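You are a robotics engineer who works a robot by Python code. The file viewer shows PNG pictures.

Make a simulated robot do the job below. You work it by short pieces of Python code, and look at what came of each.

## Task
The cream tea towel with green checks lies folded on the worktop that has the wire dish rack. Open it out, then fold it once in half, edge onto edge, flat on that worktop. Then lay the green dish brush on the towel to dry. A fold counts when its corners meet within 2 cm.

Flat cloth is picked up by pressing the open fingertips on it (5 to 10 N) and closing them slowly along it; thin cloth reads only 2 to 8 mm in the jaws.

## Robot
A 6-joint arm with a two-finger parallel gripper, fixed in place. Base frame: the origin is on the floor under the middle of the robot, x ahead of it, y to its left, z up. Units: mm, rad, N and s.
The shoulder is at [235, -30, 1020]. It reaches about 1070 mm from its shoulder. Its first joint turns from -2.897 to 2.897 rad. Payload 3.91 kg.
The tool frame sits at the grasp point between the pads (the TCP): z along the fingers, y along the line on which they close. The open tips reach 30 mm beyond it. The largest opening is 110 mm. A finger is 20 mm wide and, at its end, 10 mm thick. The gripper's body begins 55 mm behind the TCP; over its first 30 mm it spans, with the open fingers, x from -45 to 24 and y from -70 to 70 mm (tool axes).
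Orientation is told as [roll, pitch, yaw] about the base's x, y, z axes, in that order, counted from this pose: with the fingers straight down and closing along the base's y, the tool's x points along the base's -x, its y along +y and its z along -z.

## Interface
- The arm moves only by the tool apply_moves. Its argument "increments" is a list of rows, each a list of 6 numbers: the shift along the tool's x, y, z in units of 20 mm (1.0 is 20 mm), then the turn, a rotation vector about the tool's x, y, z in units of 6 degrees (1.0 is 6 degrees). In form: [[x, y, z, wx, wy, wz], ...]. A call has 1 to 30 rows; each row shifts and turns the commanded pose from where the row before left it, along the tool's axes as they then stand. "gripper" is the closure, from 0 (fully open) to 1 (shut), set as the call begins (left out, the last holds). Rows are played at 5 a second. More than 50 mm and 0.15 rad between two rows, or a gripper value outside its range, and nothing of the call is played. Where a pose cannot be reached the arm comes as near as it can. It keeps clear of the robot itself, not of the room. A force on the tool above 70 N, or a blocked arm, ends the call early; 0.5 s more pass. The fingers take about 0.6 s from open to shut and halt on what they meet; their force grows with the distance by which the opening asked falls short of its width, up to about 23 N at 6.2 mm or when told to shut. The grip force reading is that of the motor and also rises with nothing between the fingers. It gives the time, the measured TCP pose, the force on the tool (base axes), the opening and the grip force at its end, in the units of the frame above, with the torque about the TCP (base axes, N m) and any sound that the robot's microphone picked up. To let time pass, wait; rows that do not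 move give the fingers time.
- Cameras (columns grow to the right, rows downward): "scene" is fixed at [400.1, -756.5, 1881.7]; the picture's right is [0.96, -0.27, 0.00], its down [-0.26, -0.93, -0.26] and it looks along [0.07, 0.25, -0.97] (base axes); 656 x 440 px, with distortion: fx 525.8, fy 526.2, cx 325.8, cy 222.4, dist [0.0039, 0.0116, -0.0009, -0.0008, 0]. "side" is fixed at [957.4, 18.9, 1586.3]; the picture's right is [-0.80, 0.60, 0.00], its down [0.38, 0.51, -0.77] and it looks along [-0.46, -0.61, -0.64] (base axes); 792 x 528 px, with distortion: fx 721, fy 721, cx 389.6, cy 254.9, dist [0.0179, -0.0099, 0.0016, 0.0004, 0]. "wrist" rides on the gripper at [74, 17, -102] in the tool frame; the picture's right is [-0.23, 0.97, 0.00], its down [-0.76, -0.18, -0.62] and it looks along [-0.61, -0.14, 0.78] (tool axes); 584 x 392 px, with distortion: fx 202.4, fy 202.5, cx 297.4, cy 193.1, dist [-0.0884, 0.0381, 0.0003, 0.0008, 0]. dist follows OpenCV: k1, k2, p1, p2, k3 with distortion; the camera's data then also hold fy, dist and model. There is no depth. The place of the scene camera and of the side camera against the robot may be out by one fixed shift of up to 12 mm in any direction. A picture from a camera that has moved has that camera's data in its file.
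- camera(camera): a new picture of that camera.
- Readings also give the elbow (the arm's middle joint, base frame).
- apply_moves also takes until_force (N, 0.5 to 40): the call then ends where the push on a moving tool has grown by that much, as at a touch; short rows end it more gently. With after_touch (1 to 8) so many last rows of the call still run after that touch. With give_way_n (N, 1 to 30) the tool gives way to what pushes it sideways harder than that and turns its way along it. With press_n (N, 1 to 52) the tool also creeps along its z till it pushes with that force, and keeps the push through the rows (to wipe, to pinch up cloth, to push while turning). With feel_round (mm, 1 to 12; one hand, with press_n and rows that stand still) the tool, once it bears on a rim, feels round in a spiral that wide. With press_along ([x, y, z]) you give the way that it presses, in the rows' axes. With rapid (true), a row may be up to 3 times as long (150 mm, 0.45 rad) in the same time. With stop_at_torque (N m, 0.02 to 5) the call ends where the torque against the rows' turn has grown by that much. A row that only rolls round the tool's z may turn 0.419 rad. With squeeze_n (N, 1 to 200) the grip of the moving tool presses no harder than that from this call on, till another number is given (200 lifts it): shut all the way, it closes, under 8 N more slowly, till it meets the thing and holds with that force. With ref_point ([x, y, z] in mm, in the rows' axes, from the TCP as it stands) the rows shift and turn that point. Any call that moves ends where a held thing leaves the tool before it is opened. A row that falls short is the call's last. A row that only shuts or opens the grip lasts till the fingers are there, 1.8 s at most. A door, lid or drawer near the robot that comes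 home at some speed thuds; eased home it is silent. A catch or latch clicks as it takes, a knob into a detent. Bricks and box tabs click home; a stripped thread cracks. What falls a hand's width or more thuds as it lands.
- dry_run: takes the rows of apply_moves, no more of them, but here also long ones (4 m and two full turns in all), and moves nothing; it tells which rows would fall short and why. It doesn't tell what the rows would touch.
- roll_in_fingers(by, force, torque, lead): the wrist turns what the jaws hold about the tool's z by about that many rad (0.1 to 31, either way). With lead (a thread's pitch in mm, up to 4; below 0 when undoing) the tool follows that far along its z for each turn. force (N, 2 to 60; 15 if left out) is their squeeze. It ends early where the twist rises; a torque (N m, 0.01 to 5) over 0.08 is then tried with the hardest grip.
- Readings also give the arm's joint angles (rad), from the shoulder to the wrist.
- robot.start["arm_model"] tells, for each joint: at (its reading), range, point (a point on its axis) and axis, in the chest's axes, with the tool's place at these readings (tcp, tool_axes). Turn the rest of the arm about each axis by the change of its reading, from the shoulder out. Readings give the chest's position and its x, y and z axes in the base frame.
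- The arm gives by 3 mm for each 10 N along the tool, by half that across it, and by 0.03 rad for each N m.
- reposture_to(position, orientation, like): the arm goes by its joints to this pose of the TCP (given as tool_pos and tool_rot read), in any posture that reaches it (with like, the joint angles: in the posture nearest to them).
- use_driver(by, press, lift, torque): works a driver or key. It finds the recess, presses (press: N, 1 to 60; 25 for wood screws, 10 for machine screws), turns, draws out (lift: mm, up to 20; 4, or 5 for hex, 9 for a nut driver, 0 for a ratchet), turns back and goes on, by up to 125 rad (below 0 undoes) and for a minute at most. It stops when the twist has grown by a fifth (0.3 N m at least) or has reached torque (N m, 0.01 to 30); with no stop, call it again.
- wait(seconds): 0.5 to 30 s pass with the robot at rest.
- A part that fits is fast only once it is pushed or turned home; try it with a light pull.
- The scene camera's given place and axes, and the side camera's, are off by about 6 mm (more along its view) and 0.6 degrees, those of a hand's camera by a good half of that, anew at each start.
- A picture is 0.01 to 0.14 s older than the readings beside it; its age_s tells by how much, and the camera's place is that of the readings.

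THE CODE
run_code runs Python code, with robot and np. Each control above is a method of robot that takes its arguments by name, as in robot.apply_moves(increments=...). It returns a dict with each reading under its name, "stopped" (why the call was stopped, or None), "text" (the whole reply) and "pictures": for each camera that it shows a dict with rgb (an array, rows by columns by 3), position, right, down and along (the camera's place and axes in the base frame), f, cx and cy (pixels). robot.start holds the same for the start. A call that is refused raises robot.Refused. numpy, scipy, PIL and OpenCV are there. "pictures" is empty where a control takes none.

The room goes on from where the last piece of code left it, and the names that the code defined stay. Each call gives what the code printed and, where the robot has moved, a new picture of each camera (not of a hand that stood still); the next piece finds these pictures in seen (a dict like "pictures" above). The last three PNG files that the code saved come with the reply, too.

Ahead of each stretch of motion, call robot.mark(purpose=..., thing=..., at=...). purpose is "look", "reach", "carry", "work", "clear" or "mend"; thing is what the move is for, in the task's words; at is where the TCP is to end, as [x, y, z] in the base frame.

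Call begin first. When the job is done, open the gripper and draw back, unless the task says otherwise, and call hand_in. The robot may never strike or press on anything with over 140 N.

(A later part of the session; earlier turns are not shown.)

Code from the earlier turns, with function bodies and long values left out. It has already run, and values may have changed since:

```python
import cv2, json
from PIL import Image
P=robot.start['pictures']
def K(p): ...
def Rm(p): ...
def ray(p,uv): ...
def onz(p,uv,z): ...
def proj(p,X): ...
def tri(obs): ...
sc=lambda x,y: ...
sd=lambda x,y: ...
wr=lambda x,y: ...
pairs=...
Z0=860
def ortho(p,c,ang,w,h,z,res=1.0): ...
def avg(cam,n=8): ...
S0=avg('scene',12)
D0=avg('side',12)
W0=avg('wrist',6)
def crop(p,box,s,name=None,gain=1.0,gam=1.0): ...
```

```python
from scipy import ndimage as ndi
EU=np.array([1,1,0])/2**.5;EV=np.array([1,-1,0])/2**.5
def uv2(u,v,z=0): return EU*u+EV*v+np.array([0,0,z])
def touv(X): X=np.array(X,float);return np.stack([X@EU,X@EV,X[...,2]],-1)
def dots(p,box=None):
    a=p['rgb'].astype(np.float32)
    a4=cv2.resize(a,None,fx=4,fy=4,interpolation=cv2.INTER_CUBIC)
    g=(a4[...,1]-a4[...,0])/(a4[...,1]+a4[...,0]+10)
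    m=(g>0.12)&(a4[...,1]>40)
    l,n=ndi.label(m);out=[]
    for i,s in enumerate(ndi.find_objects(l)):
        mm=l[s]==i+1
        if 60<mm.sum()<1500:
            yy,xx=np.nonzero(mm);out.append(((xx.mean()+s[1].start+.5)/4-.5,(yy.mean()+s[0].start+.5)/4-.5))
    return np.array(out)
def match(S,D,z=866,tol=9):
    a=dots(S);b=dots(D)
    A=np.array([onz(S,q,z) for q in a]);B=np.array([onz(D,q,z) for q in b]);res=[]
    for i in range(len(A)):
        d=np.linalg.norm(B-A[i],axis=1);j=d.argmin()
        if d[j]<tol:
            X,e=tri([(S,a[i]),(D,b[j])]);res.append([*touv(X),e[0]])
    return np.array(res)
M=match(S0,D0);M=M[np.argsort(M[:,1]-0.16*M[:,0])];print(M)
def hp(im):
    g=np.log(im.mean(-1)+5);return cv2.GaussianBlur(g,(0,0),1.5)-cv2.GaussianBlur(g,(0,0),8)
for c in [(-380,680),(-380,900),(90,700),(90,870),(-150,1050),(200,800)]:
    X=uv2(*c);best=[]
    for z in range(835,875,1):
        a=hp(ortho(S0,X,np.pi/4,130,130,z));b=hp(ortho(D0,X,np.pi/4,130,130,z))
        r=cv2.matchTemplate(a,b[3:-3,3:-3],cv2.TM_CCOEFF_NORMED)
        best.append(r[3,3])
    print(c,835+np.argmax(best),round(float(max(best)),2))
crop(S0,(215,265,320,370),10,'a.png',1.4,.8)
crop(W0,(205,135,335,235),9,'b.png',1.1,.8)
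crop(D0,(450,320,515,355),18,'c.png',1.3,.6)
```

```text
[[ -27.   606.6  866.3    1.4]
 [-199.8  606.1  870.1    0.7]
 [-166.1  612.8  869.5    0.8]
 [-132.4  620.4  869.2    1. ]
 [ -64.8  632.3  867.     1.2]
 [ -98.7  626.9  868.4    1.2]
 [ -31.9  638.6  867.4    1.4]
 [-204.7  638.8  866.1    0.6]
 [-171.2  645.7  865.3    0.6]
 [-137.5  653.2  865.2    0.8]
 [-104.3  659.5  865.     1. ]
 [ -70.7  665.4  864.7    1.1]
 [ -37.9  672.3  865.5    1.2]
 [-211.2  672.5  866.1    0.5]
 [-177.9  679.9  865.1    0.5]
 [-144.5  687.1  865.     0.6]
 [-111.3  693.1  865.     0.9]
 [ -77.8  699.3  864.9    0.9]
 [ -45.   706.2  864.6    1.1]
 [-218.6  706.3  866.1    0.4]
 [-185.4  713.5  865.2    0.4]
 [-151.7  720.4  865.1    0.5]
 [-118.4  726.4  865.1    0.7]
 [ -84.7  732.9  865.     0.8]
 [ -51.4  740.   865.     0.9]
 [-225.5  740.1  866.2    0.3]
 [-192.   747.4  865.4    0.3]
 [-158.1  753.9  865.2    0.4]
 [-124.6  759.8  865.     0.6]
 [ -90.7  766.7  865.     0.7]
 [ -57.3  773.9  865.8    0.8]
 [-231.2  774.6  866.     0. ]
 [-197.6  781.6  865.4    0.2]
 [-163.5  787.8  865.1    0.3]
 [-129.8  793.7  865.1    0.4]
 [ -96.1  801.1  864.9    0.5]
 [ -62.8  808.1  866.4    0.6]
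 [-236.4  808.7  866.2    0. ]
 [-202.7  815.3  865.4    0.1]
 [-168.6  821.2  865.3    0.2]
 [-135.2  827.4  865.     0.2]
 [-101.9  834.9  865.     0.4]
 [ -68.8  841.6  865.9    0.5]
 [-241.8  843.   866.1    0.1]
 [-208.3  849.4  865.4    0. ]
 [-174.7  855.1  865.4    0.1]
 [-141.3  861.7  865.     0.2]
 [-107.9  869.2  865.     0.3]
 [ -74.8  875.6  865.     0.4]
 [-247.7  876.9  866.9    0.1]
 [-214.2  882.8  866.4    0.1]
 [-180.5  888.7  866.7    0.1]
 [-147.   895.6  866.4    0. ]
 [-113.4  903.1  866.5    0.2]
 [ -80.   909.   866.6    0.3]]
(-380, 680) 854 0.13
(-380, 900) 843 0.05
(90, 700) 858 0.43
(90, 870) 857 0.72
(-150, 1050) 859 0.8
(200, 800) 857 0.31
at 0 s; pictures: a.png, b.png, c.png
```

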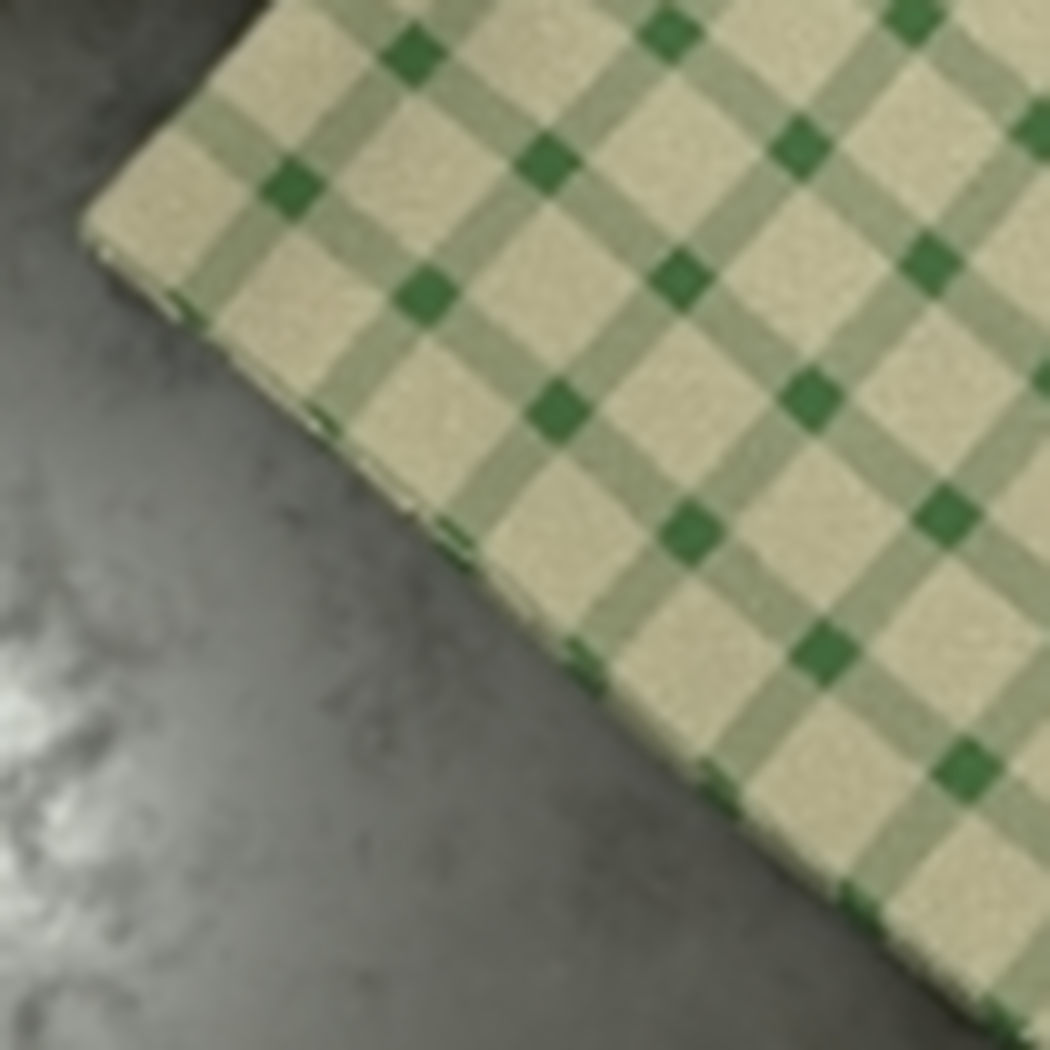

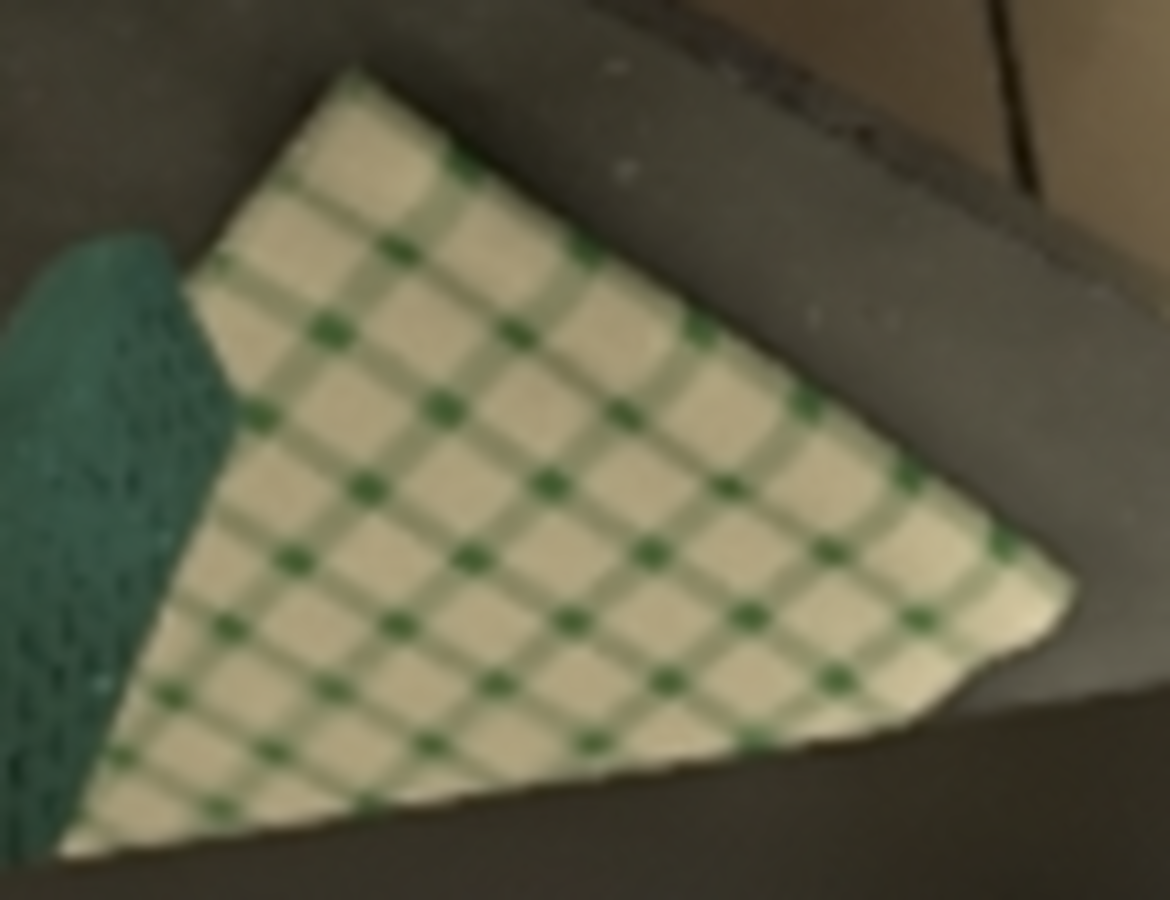

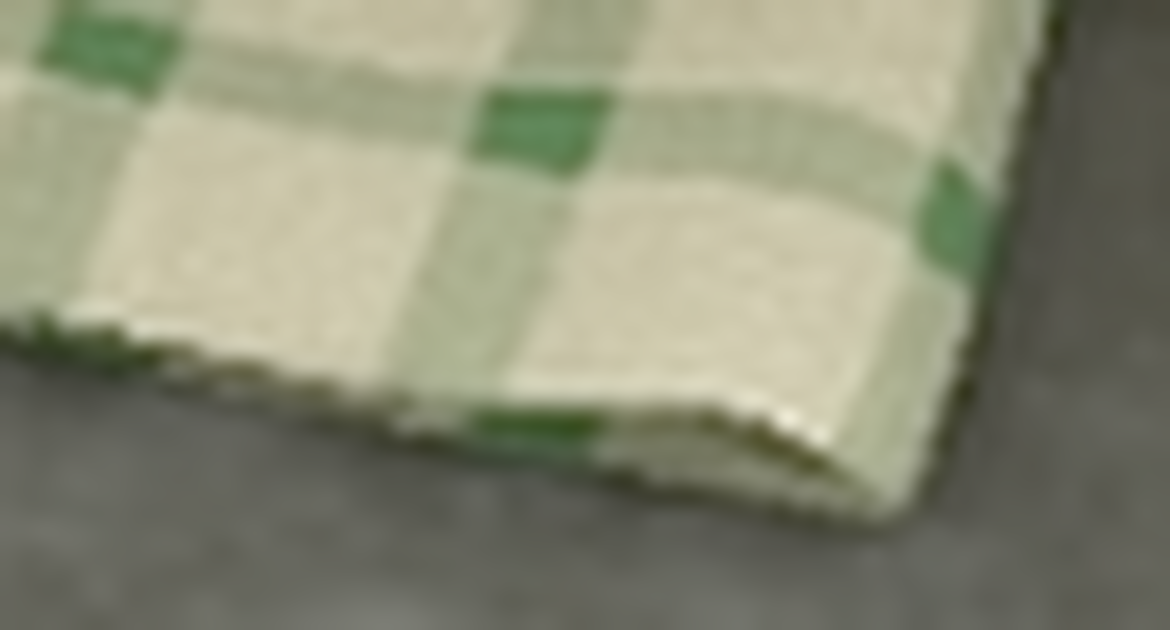

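```python
import time
def strip(p,a,b,hw,s,sy,gain=1.3,gam=.55):
    a=np.array(a,float);b=np.array(b,float);L=np.linalg.norm(b-a);t=(b-a)/L;n=np.array([-t[1],t[0]])
    ii,jj=np.meshgrid(np.arange(0,L,1/s),np.arange(-hw,hw,1/sy))
    im=cv2.remap(p['rgb'].astype(np.float32),(a[0]+ii*t[0]+jj*n[0]).astype(np.float32),(a[1]+ii*t[1]+jj*n[1]).astype(np.float32),cv2.INTER_CUBIC)
    return (np.clip(im*gain/255,0,1)**gam*255).astype(np.uint8)
def stack(ims,name):
    w=max(i.shape[1] for i in ims);Image.fromarray(np.vstack([np.pad(i,((0,6),(0,w-i.shape[1]),(0,0))) for i in ims])).save(name)
stack([strip(D0,(270,297),(506,349),9,5.5,14),strip(S0,(219,284),(361,408),8,7,14),strip(S0,(353,409),(434,297),9,9,14),strip(S0,(295,196),(434,306),7,7,14)],'a.png')
c=uv2(-142,756);im=ortho(S0,c,np.radians(35.3),300,400,865,.33)
Image.fromarray(np.clip(im*1.5,0,255).astype(np.uint8)).save('b.png')
try:
    import mujoco;print('mj')
except Exception as e: print(e)
import os;print(os.cpu_count())
```

```text
mj
2
at 0 s; pictures: a.png, b.png
```

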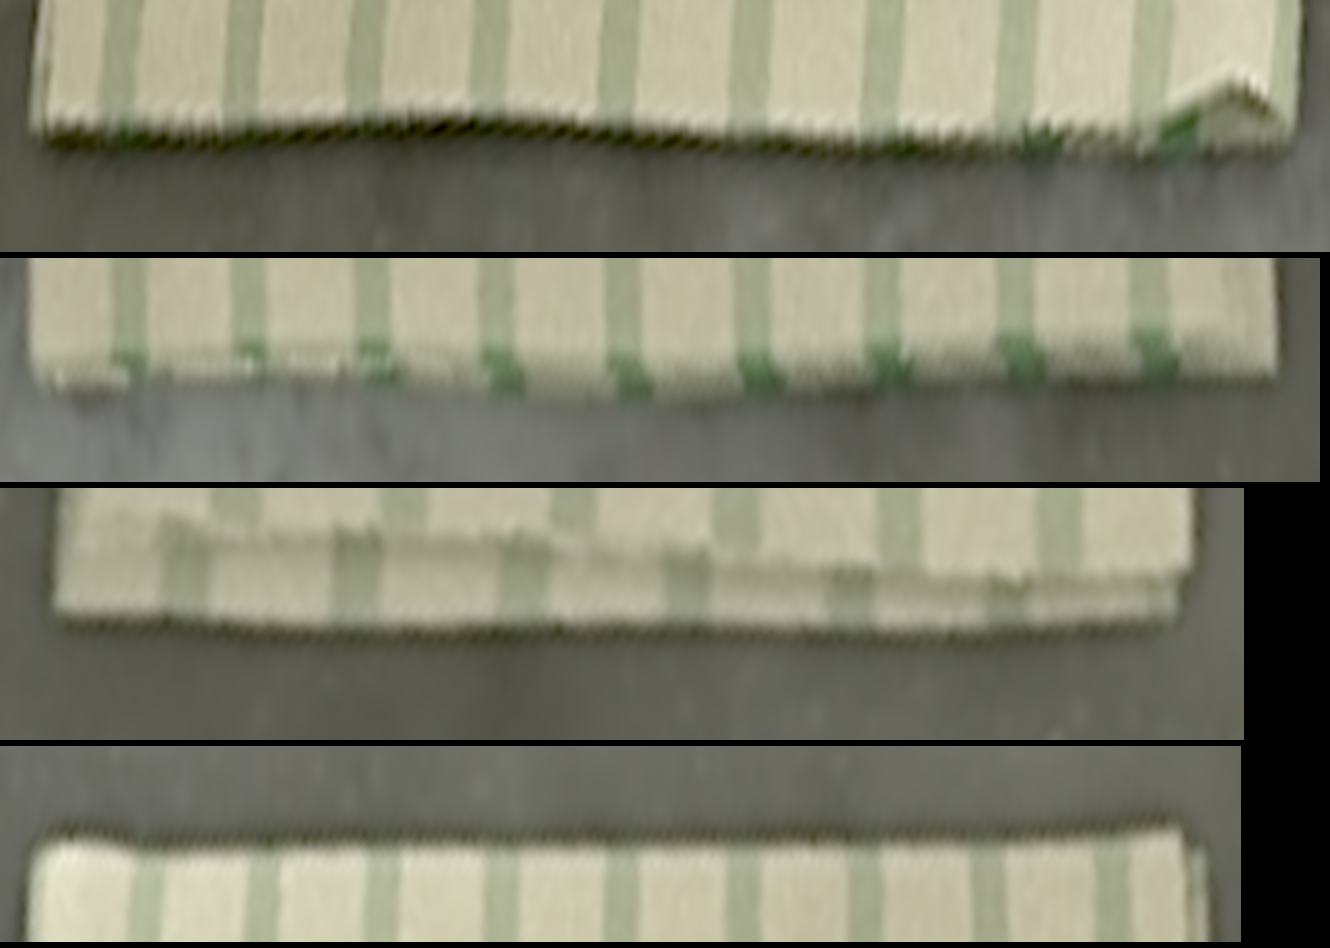

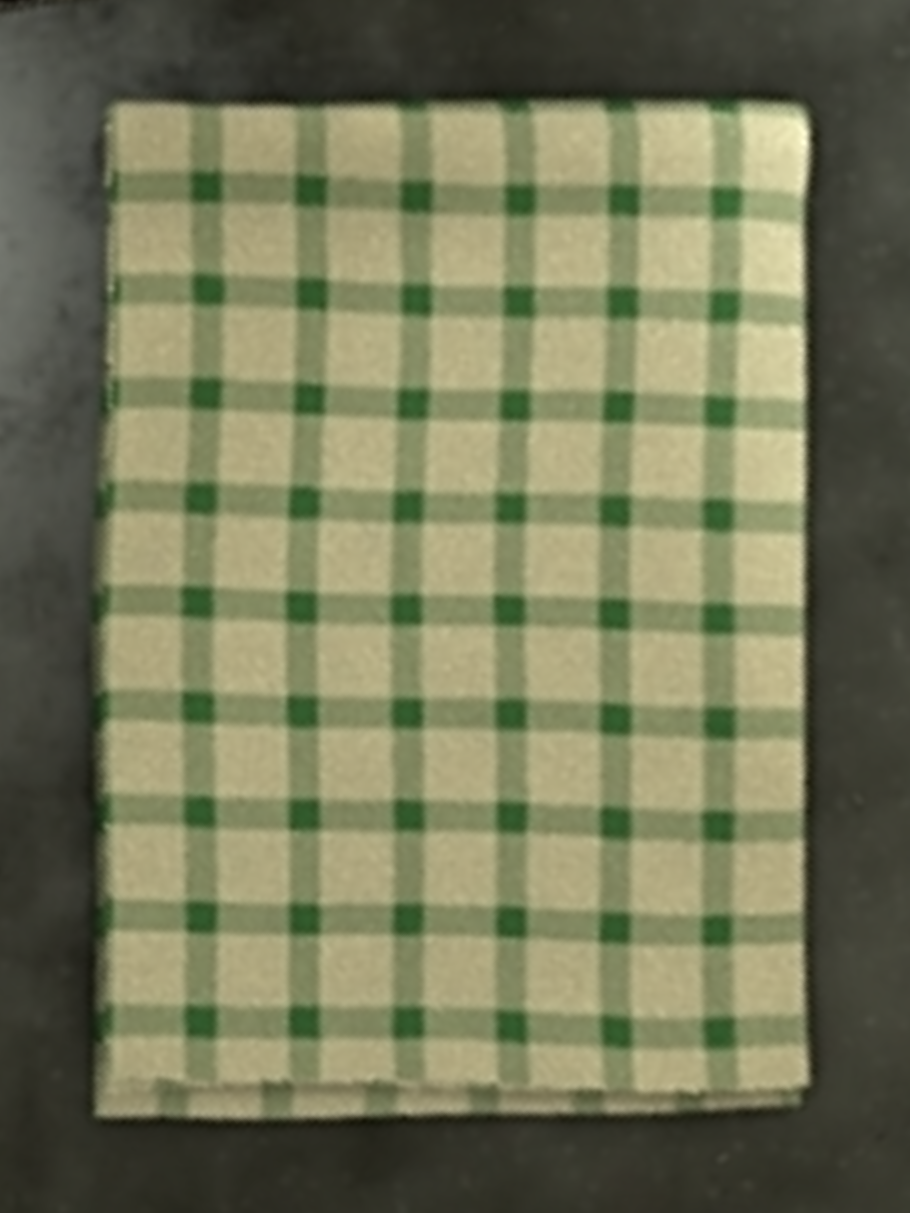

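```python
from scipy.spatial.transform import Rotation as Rot, Slerp
R0=np.diag([-1.,1,-1])
def Rof(rpy): return Rot.from_euler('xyz',rpy).as_matrix()@R0
def RT(yaw,ty=0,tx=0):
    # yaw about base z (deg), then lean about the tool's own y and x (deg)
    return Rof([0,0,np.radians(yaw)])@Rot.from_euler('y',ty,degrees=True).as_matrix()@Rot.from_euler('x',tx,degrees=True).as_matrix()
last=robot.start
def pose(): return np.array(last['tool_pos'],float),Rof(last['tool_rot'])
def rows_from(p,R,ps,Rs):
    out=[]
    for q,Q in zip(ps,Rs):
        out.append([*(R.T@(q-p)/20),*(Rot.from_matrix(R.T@Q).as_rotvec()/np.radians(6))]);p,R=q,Q
    return np.array(out)
from scipy.interpolate import PchipInterpolator
def plan(wps,step=35,astep=.12,start=None,ease=True):
    p,R=start or pose()
    ps=np.array([p]+[w[0] for w in wps],float);Rs=Rot.from_matrix(np.array([R]+[w[1] for w in wps]))
    c=[max(np.linalg.norm(ps[i+1]-ps[i])/step,(Rs[i].inv()*Rs[i+1]).magnitude()/astep,1e-3) for i in range(len(wps))]
    t=np.r_[0,np.cumsum(c)];n=int(np.ceil(t[-1]))+(2 if ease else 0)
    w=np.ones(n)
    if ease and n>=4: w[0]=w[-1]=.3;w[1]=w[-2]=.7
    s=np.minimum(np.cumsum(w)/w.sum()*t[-1],t[-1])
    return rows_from(p,R,PchipInterpolator(t,ps)(s),Slerp(t,Rs)(s).as_matrix())
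def show(r):
    print('t',r['time_s'],'uvz',touv(r['tool_pos']),'rot',np.degrees(r['tool_rot']),'F',r['contact_force'],'T',r['wrist_torque'],'w',r['grip_width'],'ff',r['finger_force'],'stop',r['stopped'],'q',r['joint angles'])
def play(rows,**kw):
    global last
    rows=np.array(rows,float)
    for i in range(0,len(rows),30):
        last=robot.apply_moves(increments=rows[i:i+30].tolist(),**kw);show(last)
        if last['stopped']: break
    return last
def dry(rows):
    for i in range(1):
        print(robot.dry_run(increments=np.array(rows)[:30].tolist())['text'])
Rl=RT(35,-35);print(Rl[:,2],Rl@np.array([74,17,-102]))
tgt=uv2(-205,625,918)
rows=plan([(tgt,Rl)],step=30);print(len(rows));dry(rows)
```

```text
[ 0.5  0.3 -0.8] [-107.3  -54.4   41.1]
12
every row is in reach
at 0 s; pictures: scene, wrist, side
```

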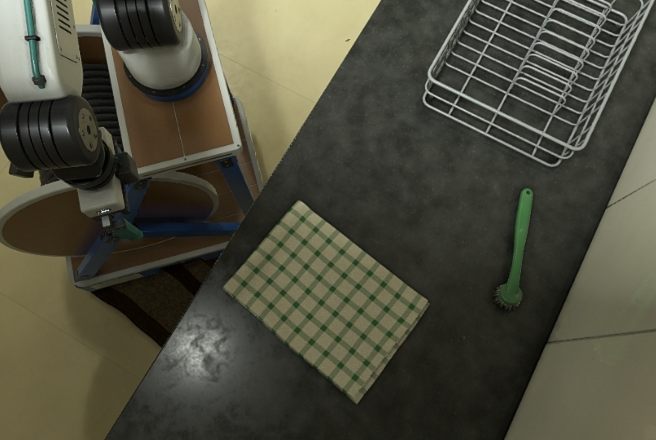

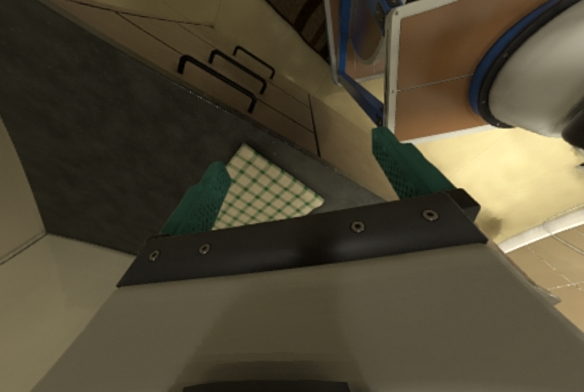

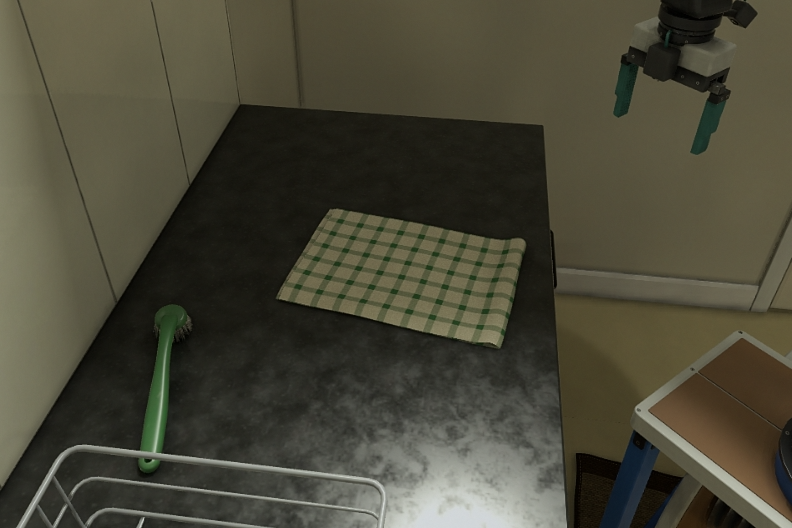

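```python
robot.mark(purpose='look',thing='tea towel',at=tgt.tolist())
play(rows)
W1=avg('wrist',6)
crop(W1,(0,0,584,260),2.5,'a.png',1.2,.8);
```

```text
t 2.9 uvz [-206.3  626.9  919. ] rot [  0.2 -34.8  34.8] F [-0.2, -0.1, 0.5] T [0.04, 0.02, 0.01] w 109.8 ff 0.1 stop None q [1.625, 0.613, 0.0, 1.698, 0.489, 1.274, -2.485]
at 3 s; pictures: scene, wrist, side, a.png
```

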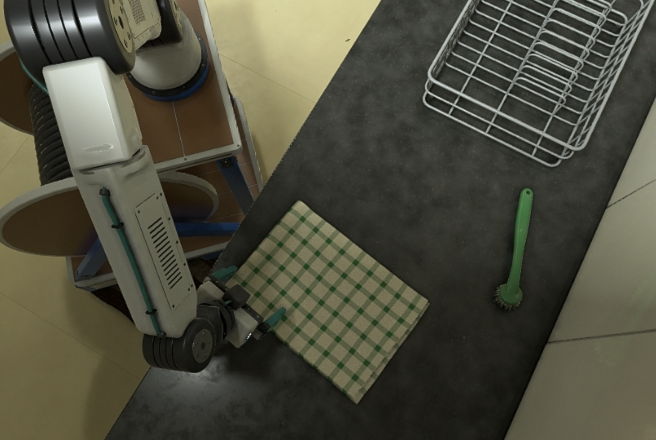

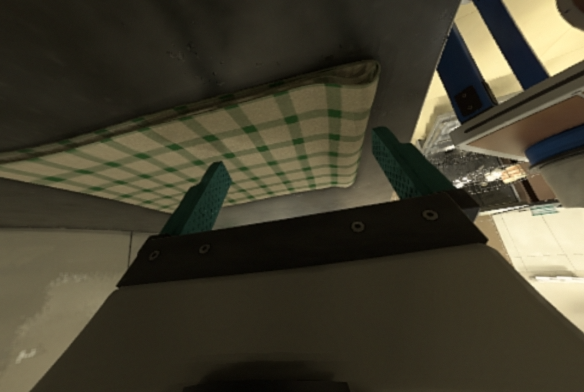

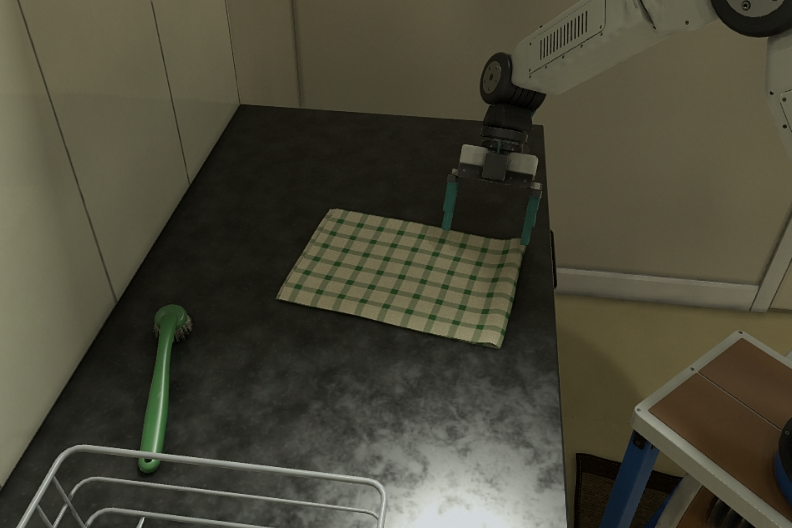

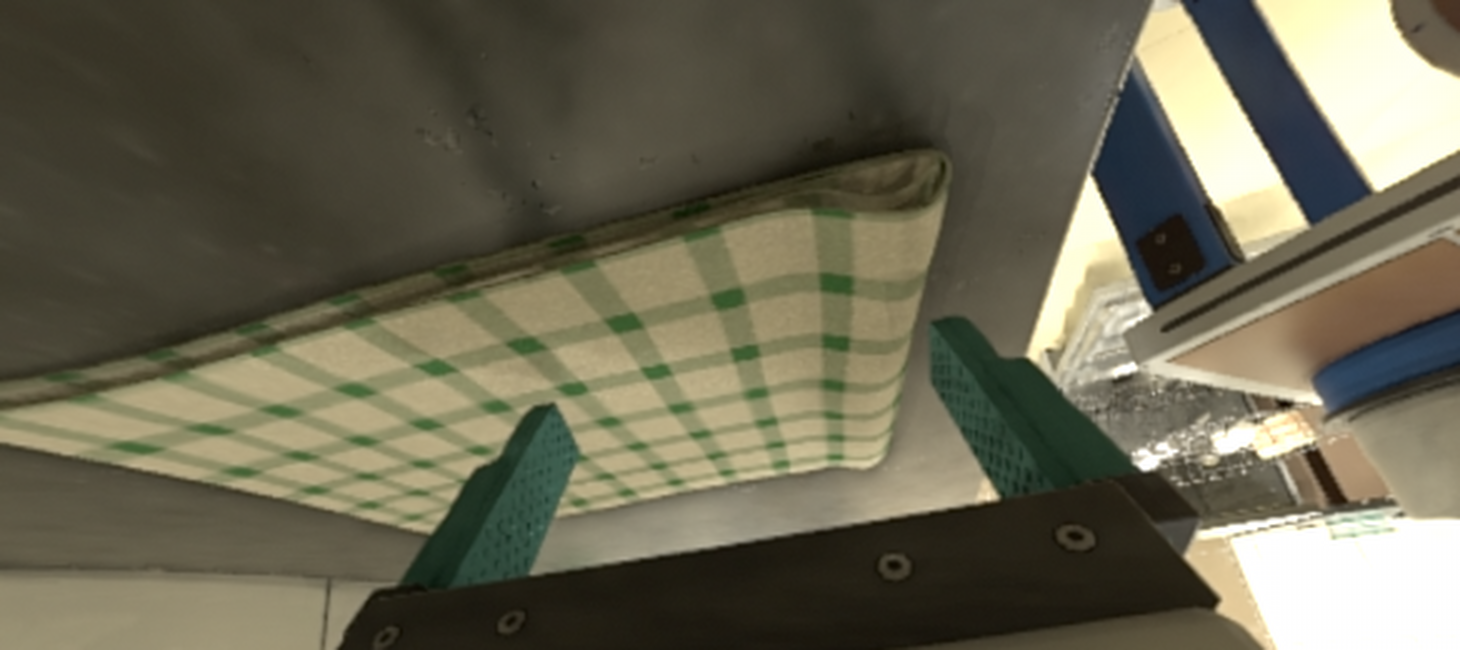

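```python
W1=avg('wrist',16)
a=crop(W1,(270,48,390,112),11,None,1.9,.8)[::-1,::-1];Image.fromarray(a).save('a.png')
a=crop(W1,(130,75,290,140),9,None,1.9,.8)[::-1,::-1];Image.fromarray(a).save('b.png')
a=crop(W1,(0,110,160,185),9,None,1.9,.8)[::-1,::-1];Image.fromarray(a).save('c.png')
```

```text
at 3 s; pictures: a.png, b.png, c.png
```

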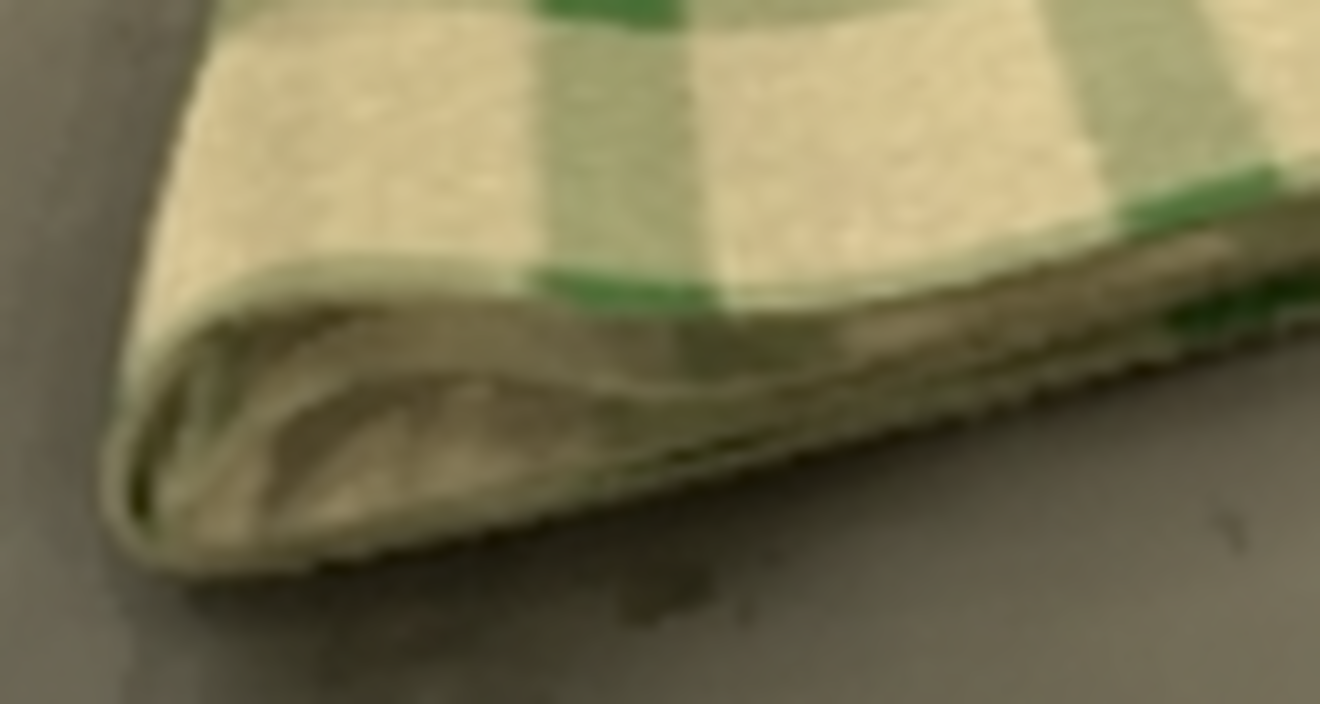

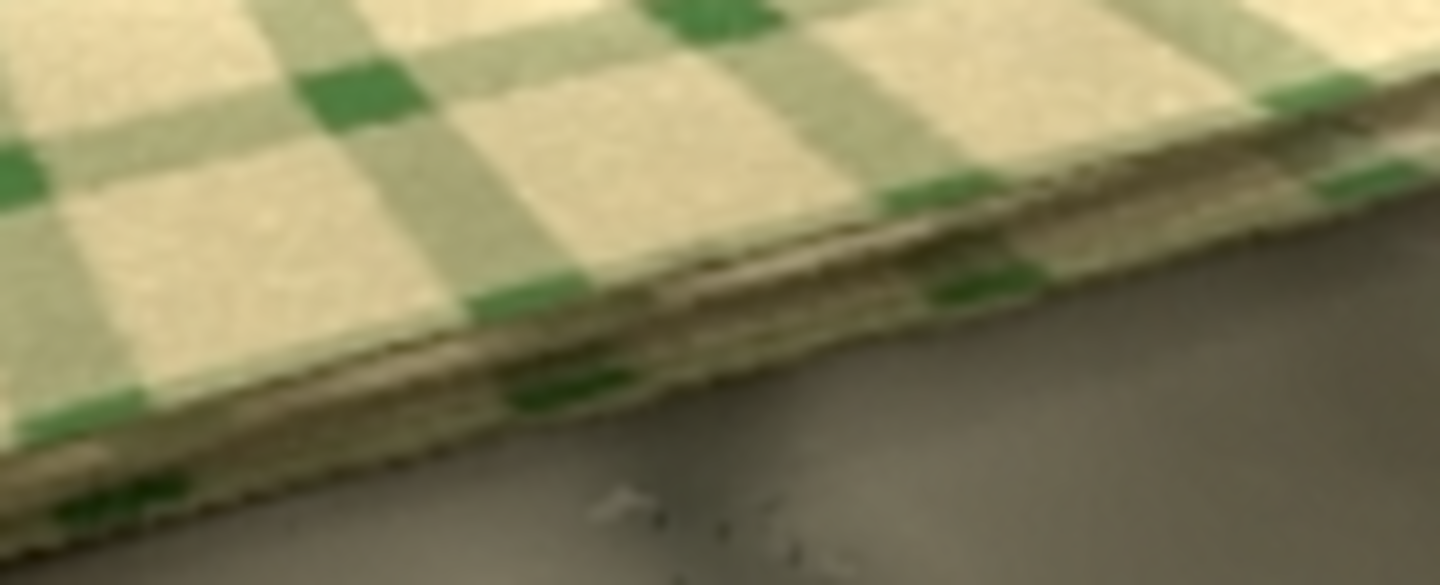

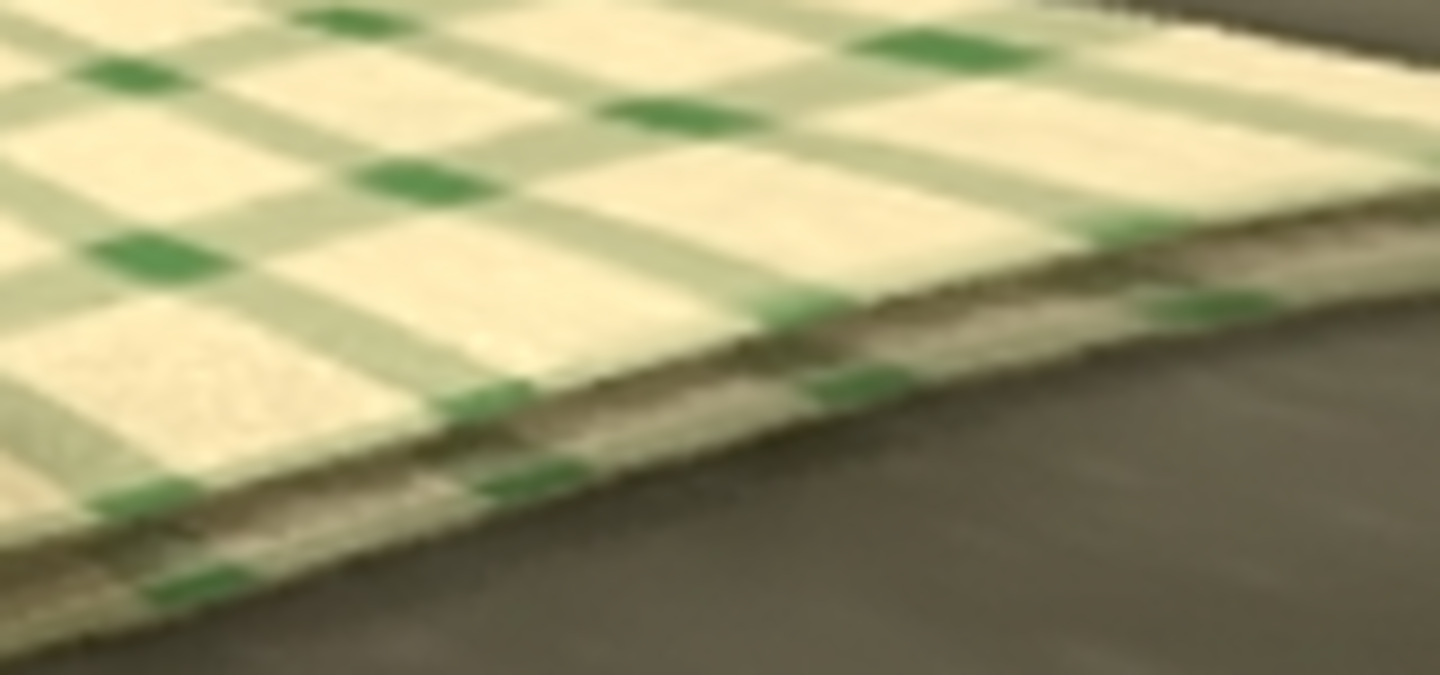

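```python
S1=avg('scene',6);D1=avg('side',6)
def fromuv(M): return M[:,0:1]*EU+M[:,1:2]*EV+M[:,2:3]*np.array([0,0,1.])
XD=fromuv(M)
def overlay(p,pts,box,s,name,gain=1.3,pts2=None):
    a=crop(p,box,s,None,gain,.8).copy()
    for P_,col in ((pts,(255,0,0)),(pts2,(0,128,255))):
        if P_ is None: continue
        for q in proj(p,P_):
            if np.all(np.abs(q)<5000): cv2.circle(a,(int((q[0]-box[0]+.5)*s),int((q[1]-box[1]+.5)*s)),3,col,-1)
    if name: Image.fromarray(a).save(name)
    return a
def tips(p,R,w):
    return np.array([p+R@np.array([x,sy*(w/2+t),30]) for sy in(-1,1) for x in(-10,10) for t in (0,10)])
p1,R1=pose();T1=tips(p1,R1,110)
overlay(W1,XD,(0,30,450,230),3,'a.png',pts2=T1)
p0,R00=np.array(robot.start['tool_pos']),Rof(robot.start['tool_rot'])
stack([overlay(D1,T1,(425,190,555,260),8,None,1.6),overlay(D0,tips(p0,R00,110),(600,90,730,165),8,None,1.6)],'b.png')
stack([overlay(S1,T1,(200,255,310,335),8,None,1.6),overlay(W0,XD,(205,135,335,205),7,None,1.2)],'c.png')
```

```text
at 3 s; pictures: a.png, b.png, c.png
```

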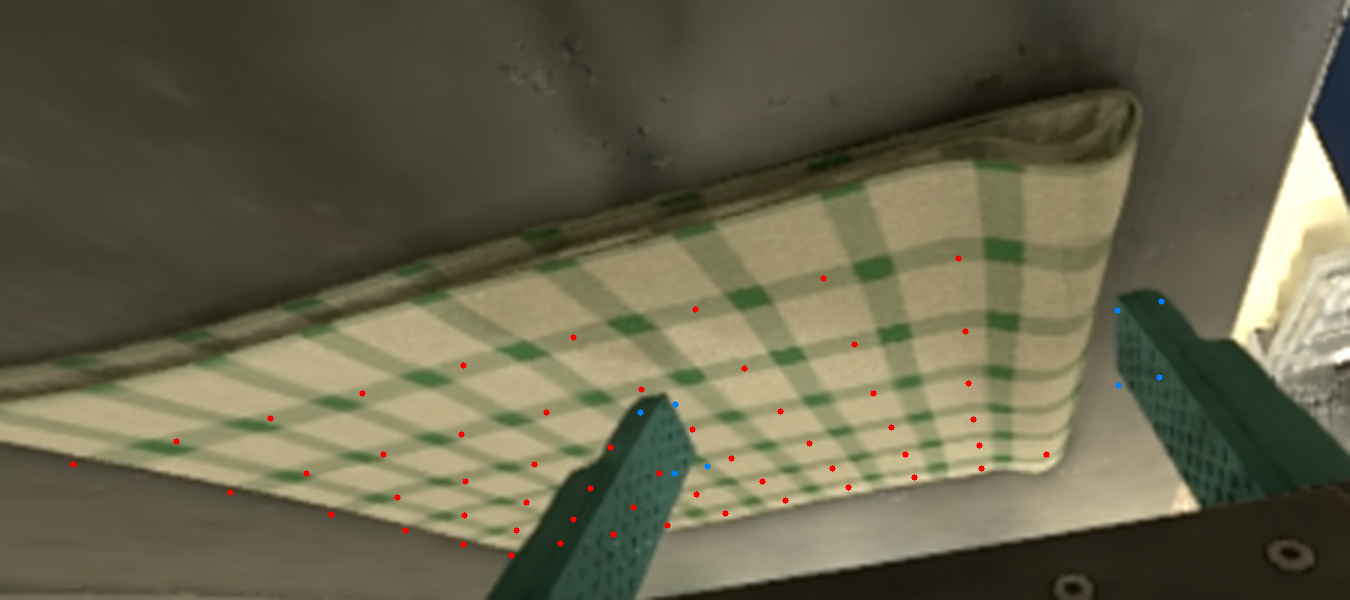

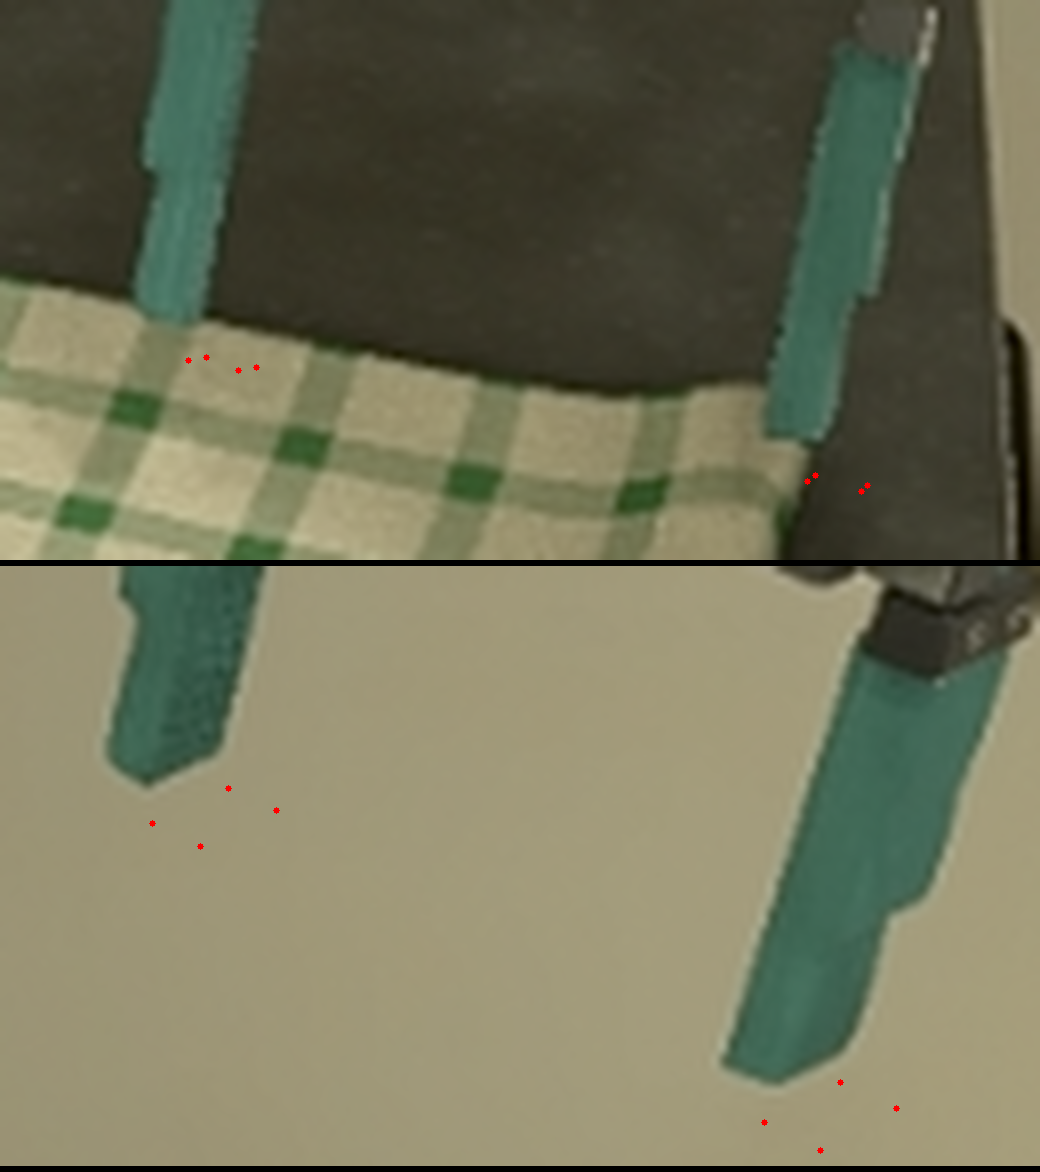

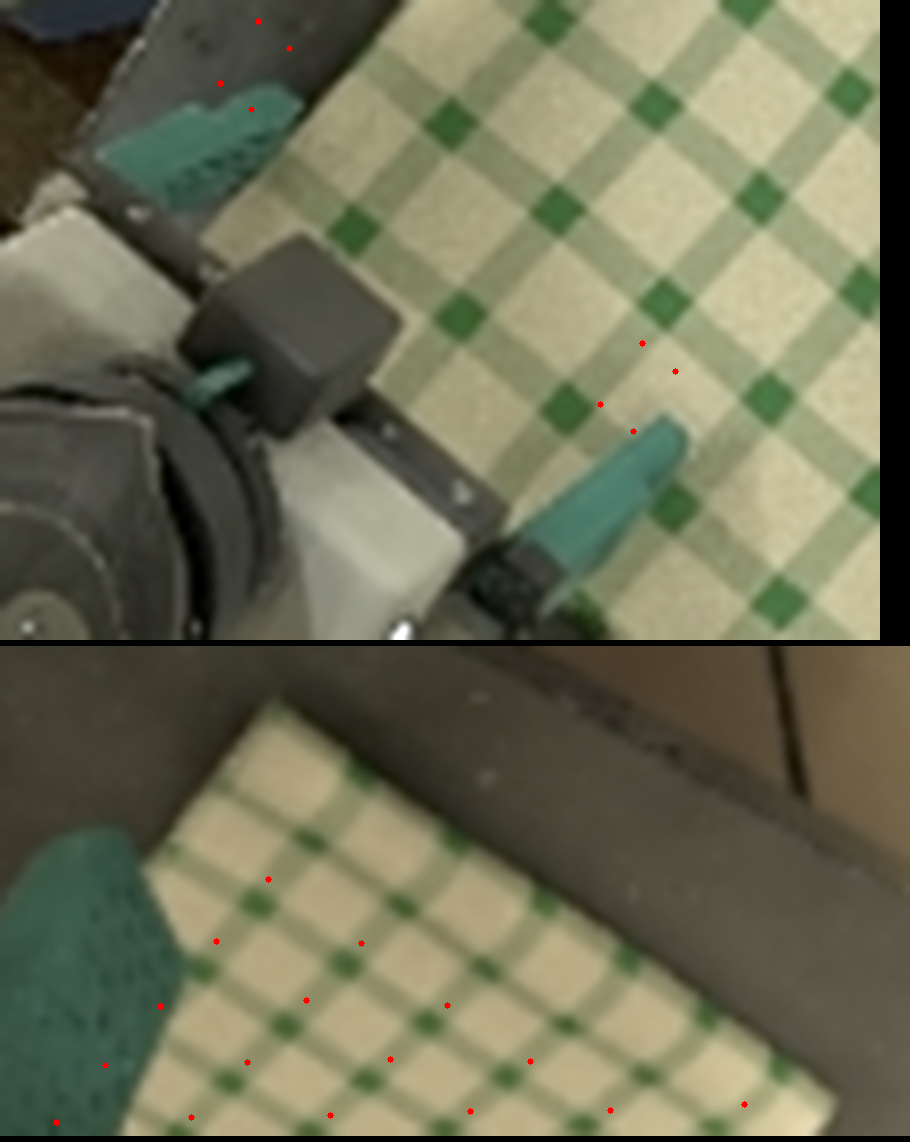

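```python
from scipy.optimize import least_squares
def corr(p,x,R=None):
    q=dict(p);Rc=Rm(p);Rn=Rot.from_rotvec(x[3:6]).as_matrix()@Rc
    q['position']=np.array(p['position'])+Rc.T@x[:3];q['right'],q['down'],q['along']=Rn;return q
cp=lambda box,s:(lambda x,y:(box[0]+(x+.5)/s-.5,box[1]+(y+.5)/s-.5))
def near(pts,target):
    return pts[np.argmin(np.linalg.norm(pts-target,axis=1))]
known=[]
def addk(cam,p,T,f,prs):
    pr=proj(p,T)
    for a,b in prs: known.append((cam,p,T[np.argmin(np.linalg.norm(pr-f(*a),axis=1))],np.array(f(*b))))
T0=tips(p0,R00,110)
addk(1,D0,T0,cp((600,90-566/8),8),[((152,823),(108,762)),((200,846),(147,786)),((276,810),(220,750)),((764,1122),(720,1062)),((820,1150),(776,1085)),((896,1108),(850,1048))])
f=cp((425,190),8);known+= [(1,D1,T1[:4].mean(0),np.array(f(169,317))),(1,D1,T1[4:].mean(0),np.array(f(795,436)))]
addk(0,S1,T1,cp((200,255),8),[((258,21),(275,82)),((289,48),(305,103)),((642,343),(665,412)),((675,371),(692,435))])
addk(2,W1,T1,cp((0,30),3),[((1117,310),(1117,297)),((1161,301),(1157,289)),((1118,385),(1116,370)),((675,404),(665,393)),((640,412),(630,402)),((707,466),(696,455))])
dS,dD=dots(S0),dots(D0)
def dotsW(p,amin=15):
    a4=cv2.resize(p['rgb'].astype(np.float32),None,fx=4,fy=4,interpolation=cv2.INTER_CUBIC)
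    g=(a4[...,1]-a4[...,0])/(a4[...,1]+a4[...,0]+10);m=(g>0.07)&(a4[...,1]>40)
    l,n=ndi.label(m);out=[]
    for i,s in enumerate(ndi.find_objects(l)):
        mm=l[s]==i+1
        if amin<mm.sum()<2500:
            yy,xx=np.nonzero(mm);out.append(((xx.mean()+s[1].start+.5)/4-.5,(yy.mean()+s[0].start+.5)/4-.5))
    return np.array(out)
dW0,dW1=dotsW(W0),dotsW(W1)
obs=[]
for i,X in enumerate(XD):
    obs+=[(0,S0,i,near(dS,proj(S0,X)[0])),(1,D0,i,near(dD,proj(D0,X)[0]))]
def seed(p,f,prs):
    pr=proj(p,XD);return [(2,p,int(np.argmin(np.linalg.norm(pr-f(*a),axis=1))),np.array(f(*b))) for a,b in prs]
seeds=seed(W1,cp((0,30),3),[((958,258),(1003,250)),((823,278),(873,268)),((695,309),(748,297)),((573,337),(630,324)),((965,331),(1003,321)),((854,344),(893,333)),((968,383),(1000,373))])
seeds+=seed(W0,cp((205,135-646/7),7),[((268,879),(310,840)),((361,943),(403,905)),((447,1005),(487,967)),((216,941),(257,903))])
def solve(ob):
    def res(x):
        c=x[:18].reshape(3,6);X=x[18:].reshape(-1,3);r=[]
        groups={}
        for cam,p,i,uv in ob: groups.setdefault(id(p),(cam,p,[],[]));groups[id(p)][2].append(i);groups[id(p)][3].append(uv)
        for cam,p,ii,uv in groups.values(): r.append(((proj(corr(p,c[cam]),X[ii])-uv)/(.2 if cam<2 else .5)).ravel())
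        for cam,p,T,uv in known: r.append((proj(corr(p,c[cam]),T)[0]-uv)/.8)
        r+=[c[0,:3]/9,c[1,:3]/9,c[2,:3]/3,c[:2,3:].ravel()/.008,c[2,3:]/.005]
        return np.concatenate(r)
    return least_squares(res,np.r_[np.zeros(18),XD.ravel()],x_scale='jac',loss='soft_l1')
s=solve(obs+seeds);C=s.x[:18].reshape(3,6);X=s.x[18:].reshape(-1,3)
more=[]
for p,d in((W0,dW0),(W1,dW1)):
    for i,q in enumerate(proj(corr(p,C[2]),X)):
        n=near(d,q)
        if np.linalg.norm(n-q)<1.6: more.append((2,p,i,n))
s=solve(obs+more);C=s.x[:18].reshape(3,6);X=s.x[18:].reshape(-1,3)
print(len(more),np.sqrt(np.mean(s.fun**2)));print(C[:,:3],np.degrees(C[:,3:])*10);print((touv(X)-M[:,:3])[[0,1,24,48,53]],touv(X)[[0,1,24,48,53]])
CAM={'scene':0,'side':1,'wrist':2}
def cal(p,cam): return corr(p,C[CAM[cam]])
def get(cam,n=4): return cal(avg(cam,n),cam)
Sc,Dc=cal(S0,'scene'),cal(D0,'side')
for k,(a,b) in list(pairs.items())[4:8]: print(k,touv(tri([(Sc,sc(*a)),(Dc,sd(*b))])[0]))
for c in [(90,870),(-150,1050),(90,700)]:
    best=[]
    for z in range(835,875,1):
        a=hp(ortho(Sc,uv2(*c),np.pi/4,130,130,z));b=hp(ortho(Dc,uv2(*c),np.pi/4,130,130,z))
        best.append(cv2.matchTemplate(a,b[3:-3,3:-3],cv2.TM_CCOEFF_NORMED)[3,3])
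    print(c,835+np.argmax(best),round(float(max(best)),2))
```

```text
71 0.36922774426803834
[[-4.3 -4.4 14.4]
 [ 4.1  3.   7.7]
 [ 1.8  0.3  1. ]] [[-5.4  1.1  1.8]
 [ 3.3 -3.4 -0.7]
 [ 9.3 -0.3  1.4]]
[[  9.7 -10.4  -0.3]
 [ 11.4 -10.6  -2. ]
 [ 10.3 -12.   -0.1]
 [ 10.8 -14.   -0. ]
 [ 11.3 -14.4  -0.4]] [[ -17.3  596.1  866. ]
 [-188.5  595.5  868.1]
 [ -41.1  727.9  864.9]
 [ -64.   861.6  865. ]
 [-102.1  888.7  866. ]]
corner free rack [-45.8 921.7 861. ]
corner free far [-274.3  888.6  857.9]
fold rack [  9.4 600.1 864.8]
fold far [-215.2  565.   871.9]
(90, 870) 860 0.8
(-150, 1050) 859 0.87
(90, 700) 859 0.62
at 3 s; pictures: none, as the robot has not moved
```

```python
ZT=858.5
def top(p,z=862,u0=-650,u1=400,v0=480,v1=1180,res=1.0,gain=1.5,grid=True):
    # picture: right = +u (toward the rack), down = +v (toward the wall)
    im=ortho(p,uv2((u0+u1)/2,(v0+v1)/2),np.pi/4,u1-u0,v1-v0,z,res)
    im=np.ascontiguousarray((np.clip(im*gain/255,0,1)**.85*255).astype(np.uint8))
    if grid:
        st=100 if res>.6 else 20
        for u in range(int(np.ceil(u0/st))*st,u1,st):
            i=int((u-u0)/res);cv2.putText(im,str(u),(i-12,11),0,.38,(255,255,0))
            for v in range(int(np.ceil(v0/st))*st,v1,st): cv2.drawMarker(im,(i,int((v-v0)/res)),(255,60,60),cv2.MARKER_CROSS,6)
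        for v in range(int(np.ceil(v0/st))*st,v1,st): cv2.putText(im,str(v),(1,int((v-v0)/res)+4),0,.38,(255,255,0))
    return im
stack([top(Sc,ZT),top(Dc,ZT)],'a.png')
for n,uv in [('front',(381,0)),('front',(255,200)),('front',(106,439)),('wall',(549,341))]: print(n,touv(onz(Sc,uv,ZT)))
for n,uv in [('front',(543,126)),('front',(566,527)),('wall',(240,104))]: print('side',n,touv(onz(Dc,uv,ZT)))
fs=cp((470,170),6);fd=cp((120,290),5)
print('hole',[touv(tri([(Sc,fs(348,134)),(Dc,fd(140,850))])[0])],'mark',touv(tri([(Sc,fs(306,361)),(Dc,fd(196,527))])[0]),'head',touv(tri([(Sc,fs(246,742)),(Dc,fd(254,135))])[0]))
print('rack rim corner',tri([(Sc,(432,73)),(Dc,(382,484))]),touv(tri([(Sc,(432,73)),(Dc,(382,484))])[0]))
```

```text
front [510.3 523.6 858.5]
front [-33.  523.7 858.5]
front [-546.1  527.3  858.5]
wall [   1.7 1149.3  858.5]
side front [-603.6  523.8  858.5]
side front [256.2 524.9 858.5]
side wall [-608.8 1143.8  858.5]
hole [array([245.8, 993.1, 874. ])] mark [ 163.2 1010.6  884. ] head [  38.8 1042.2  891.1]
rack rim corner (array([ 730.5, -284. ,  991.1]), [np.float64(2.4577608906737356), np.float64(2.4577608906738684)]) [315.7 717.4 991.1]
at 3 s; pictures: a.png
```

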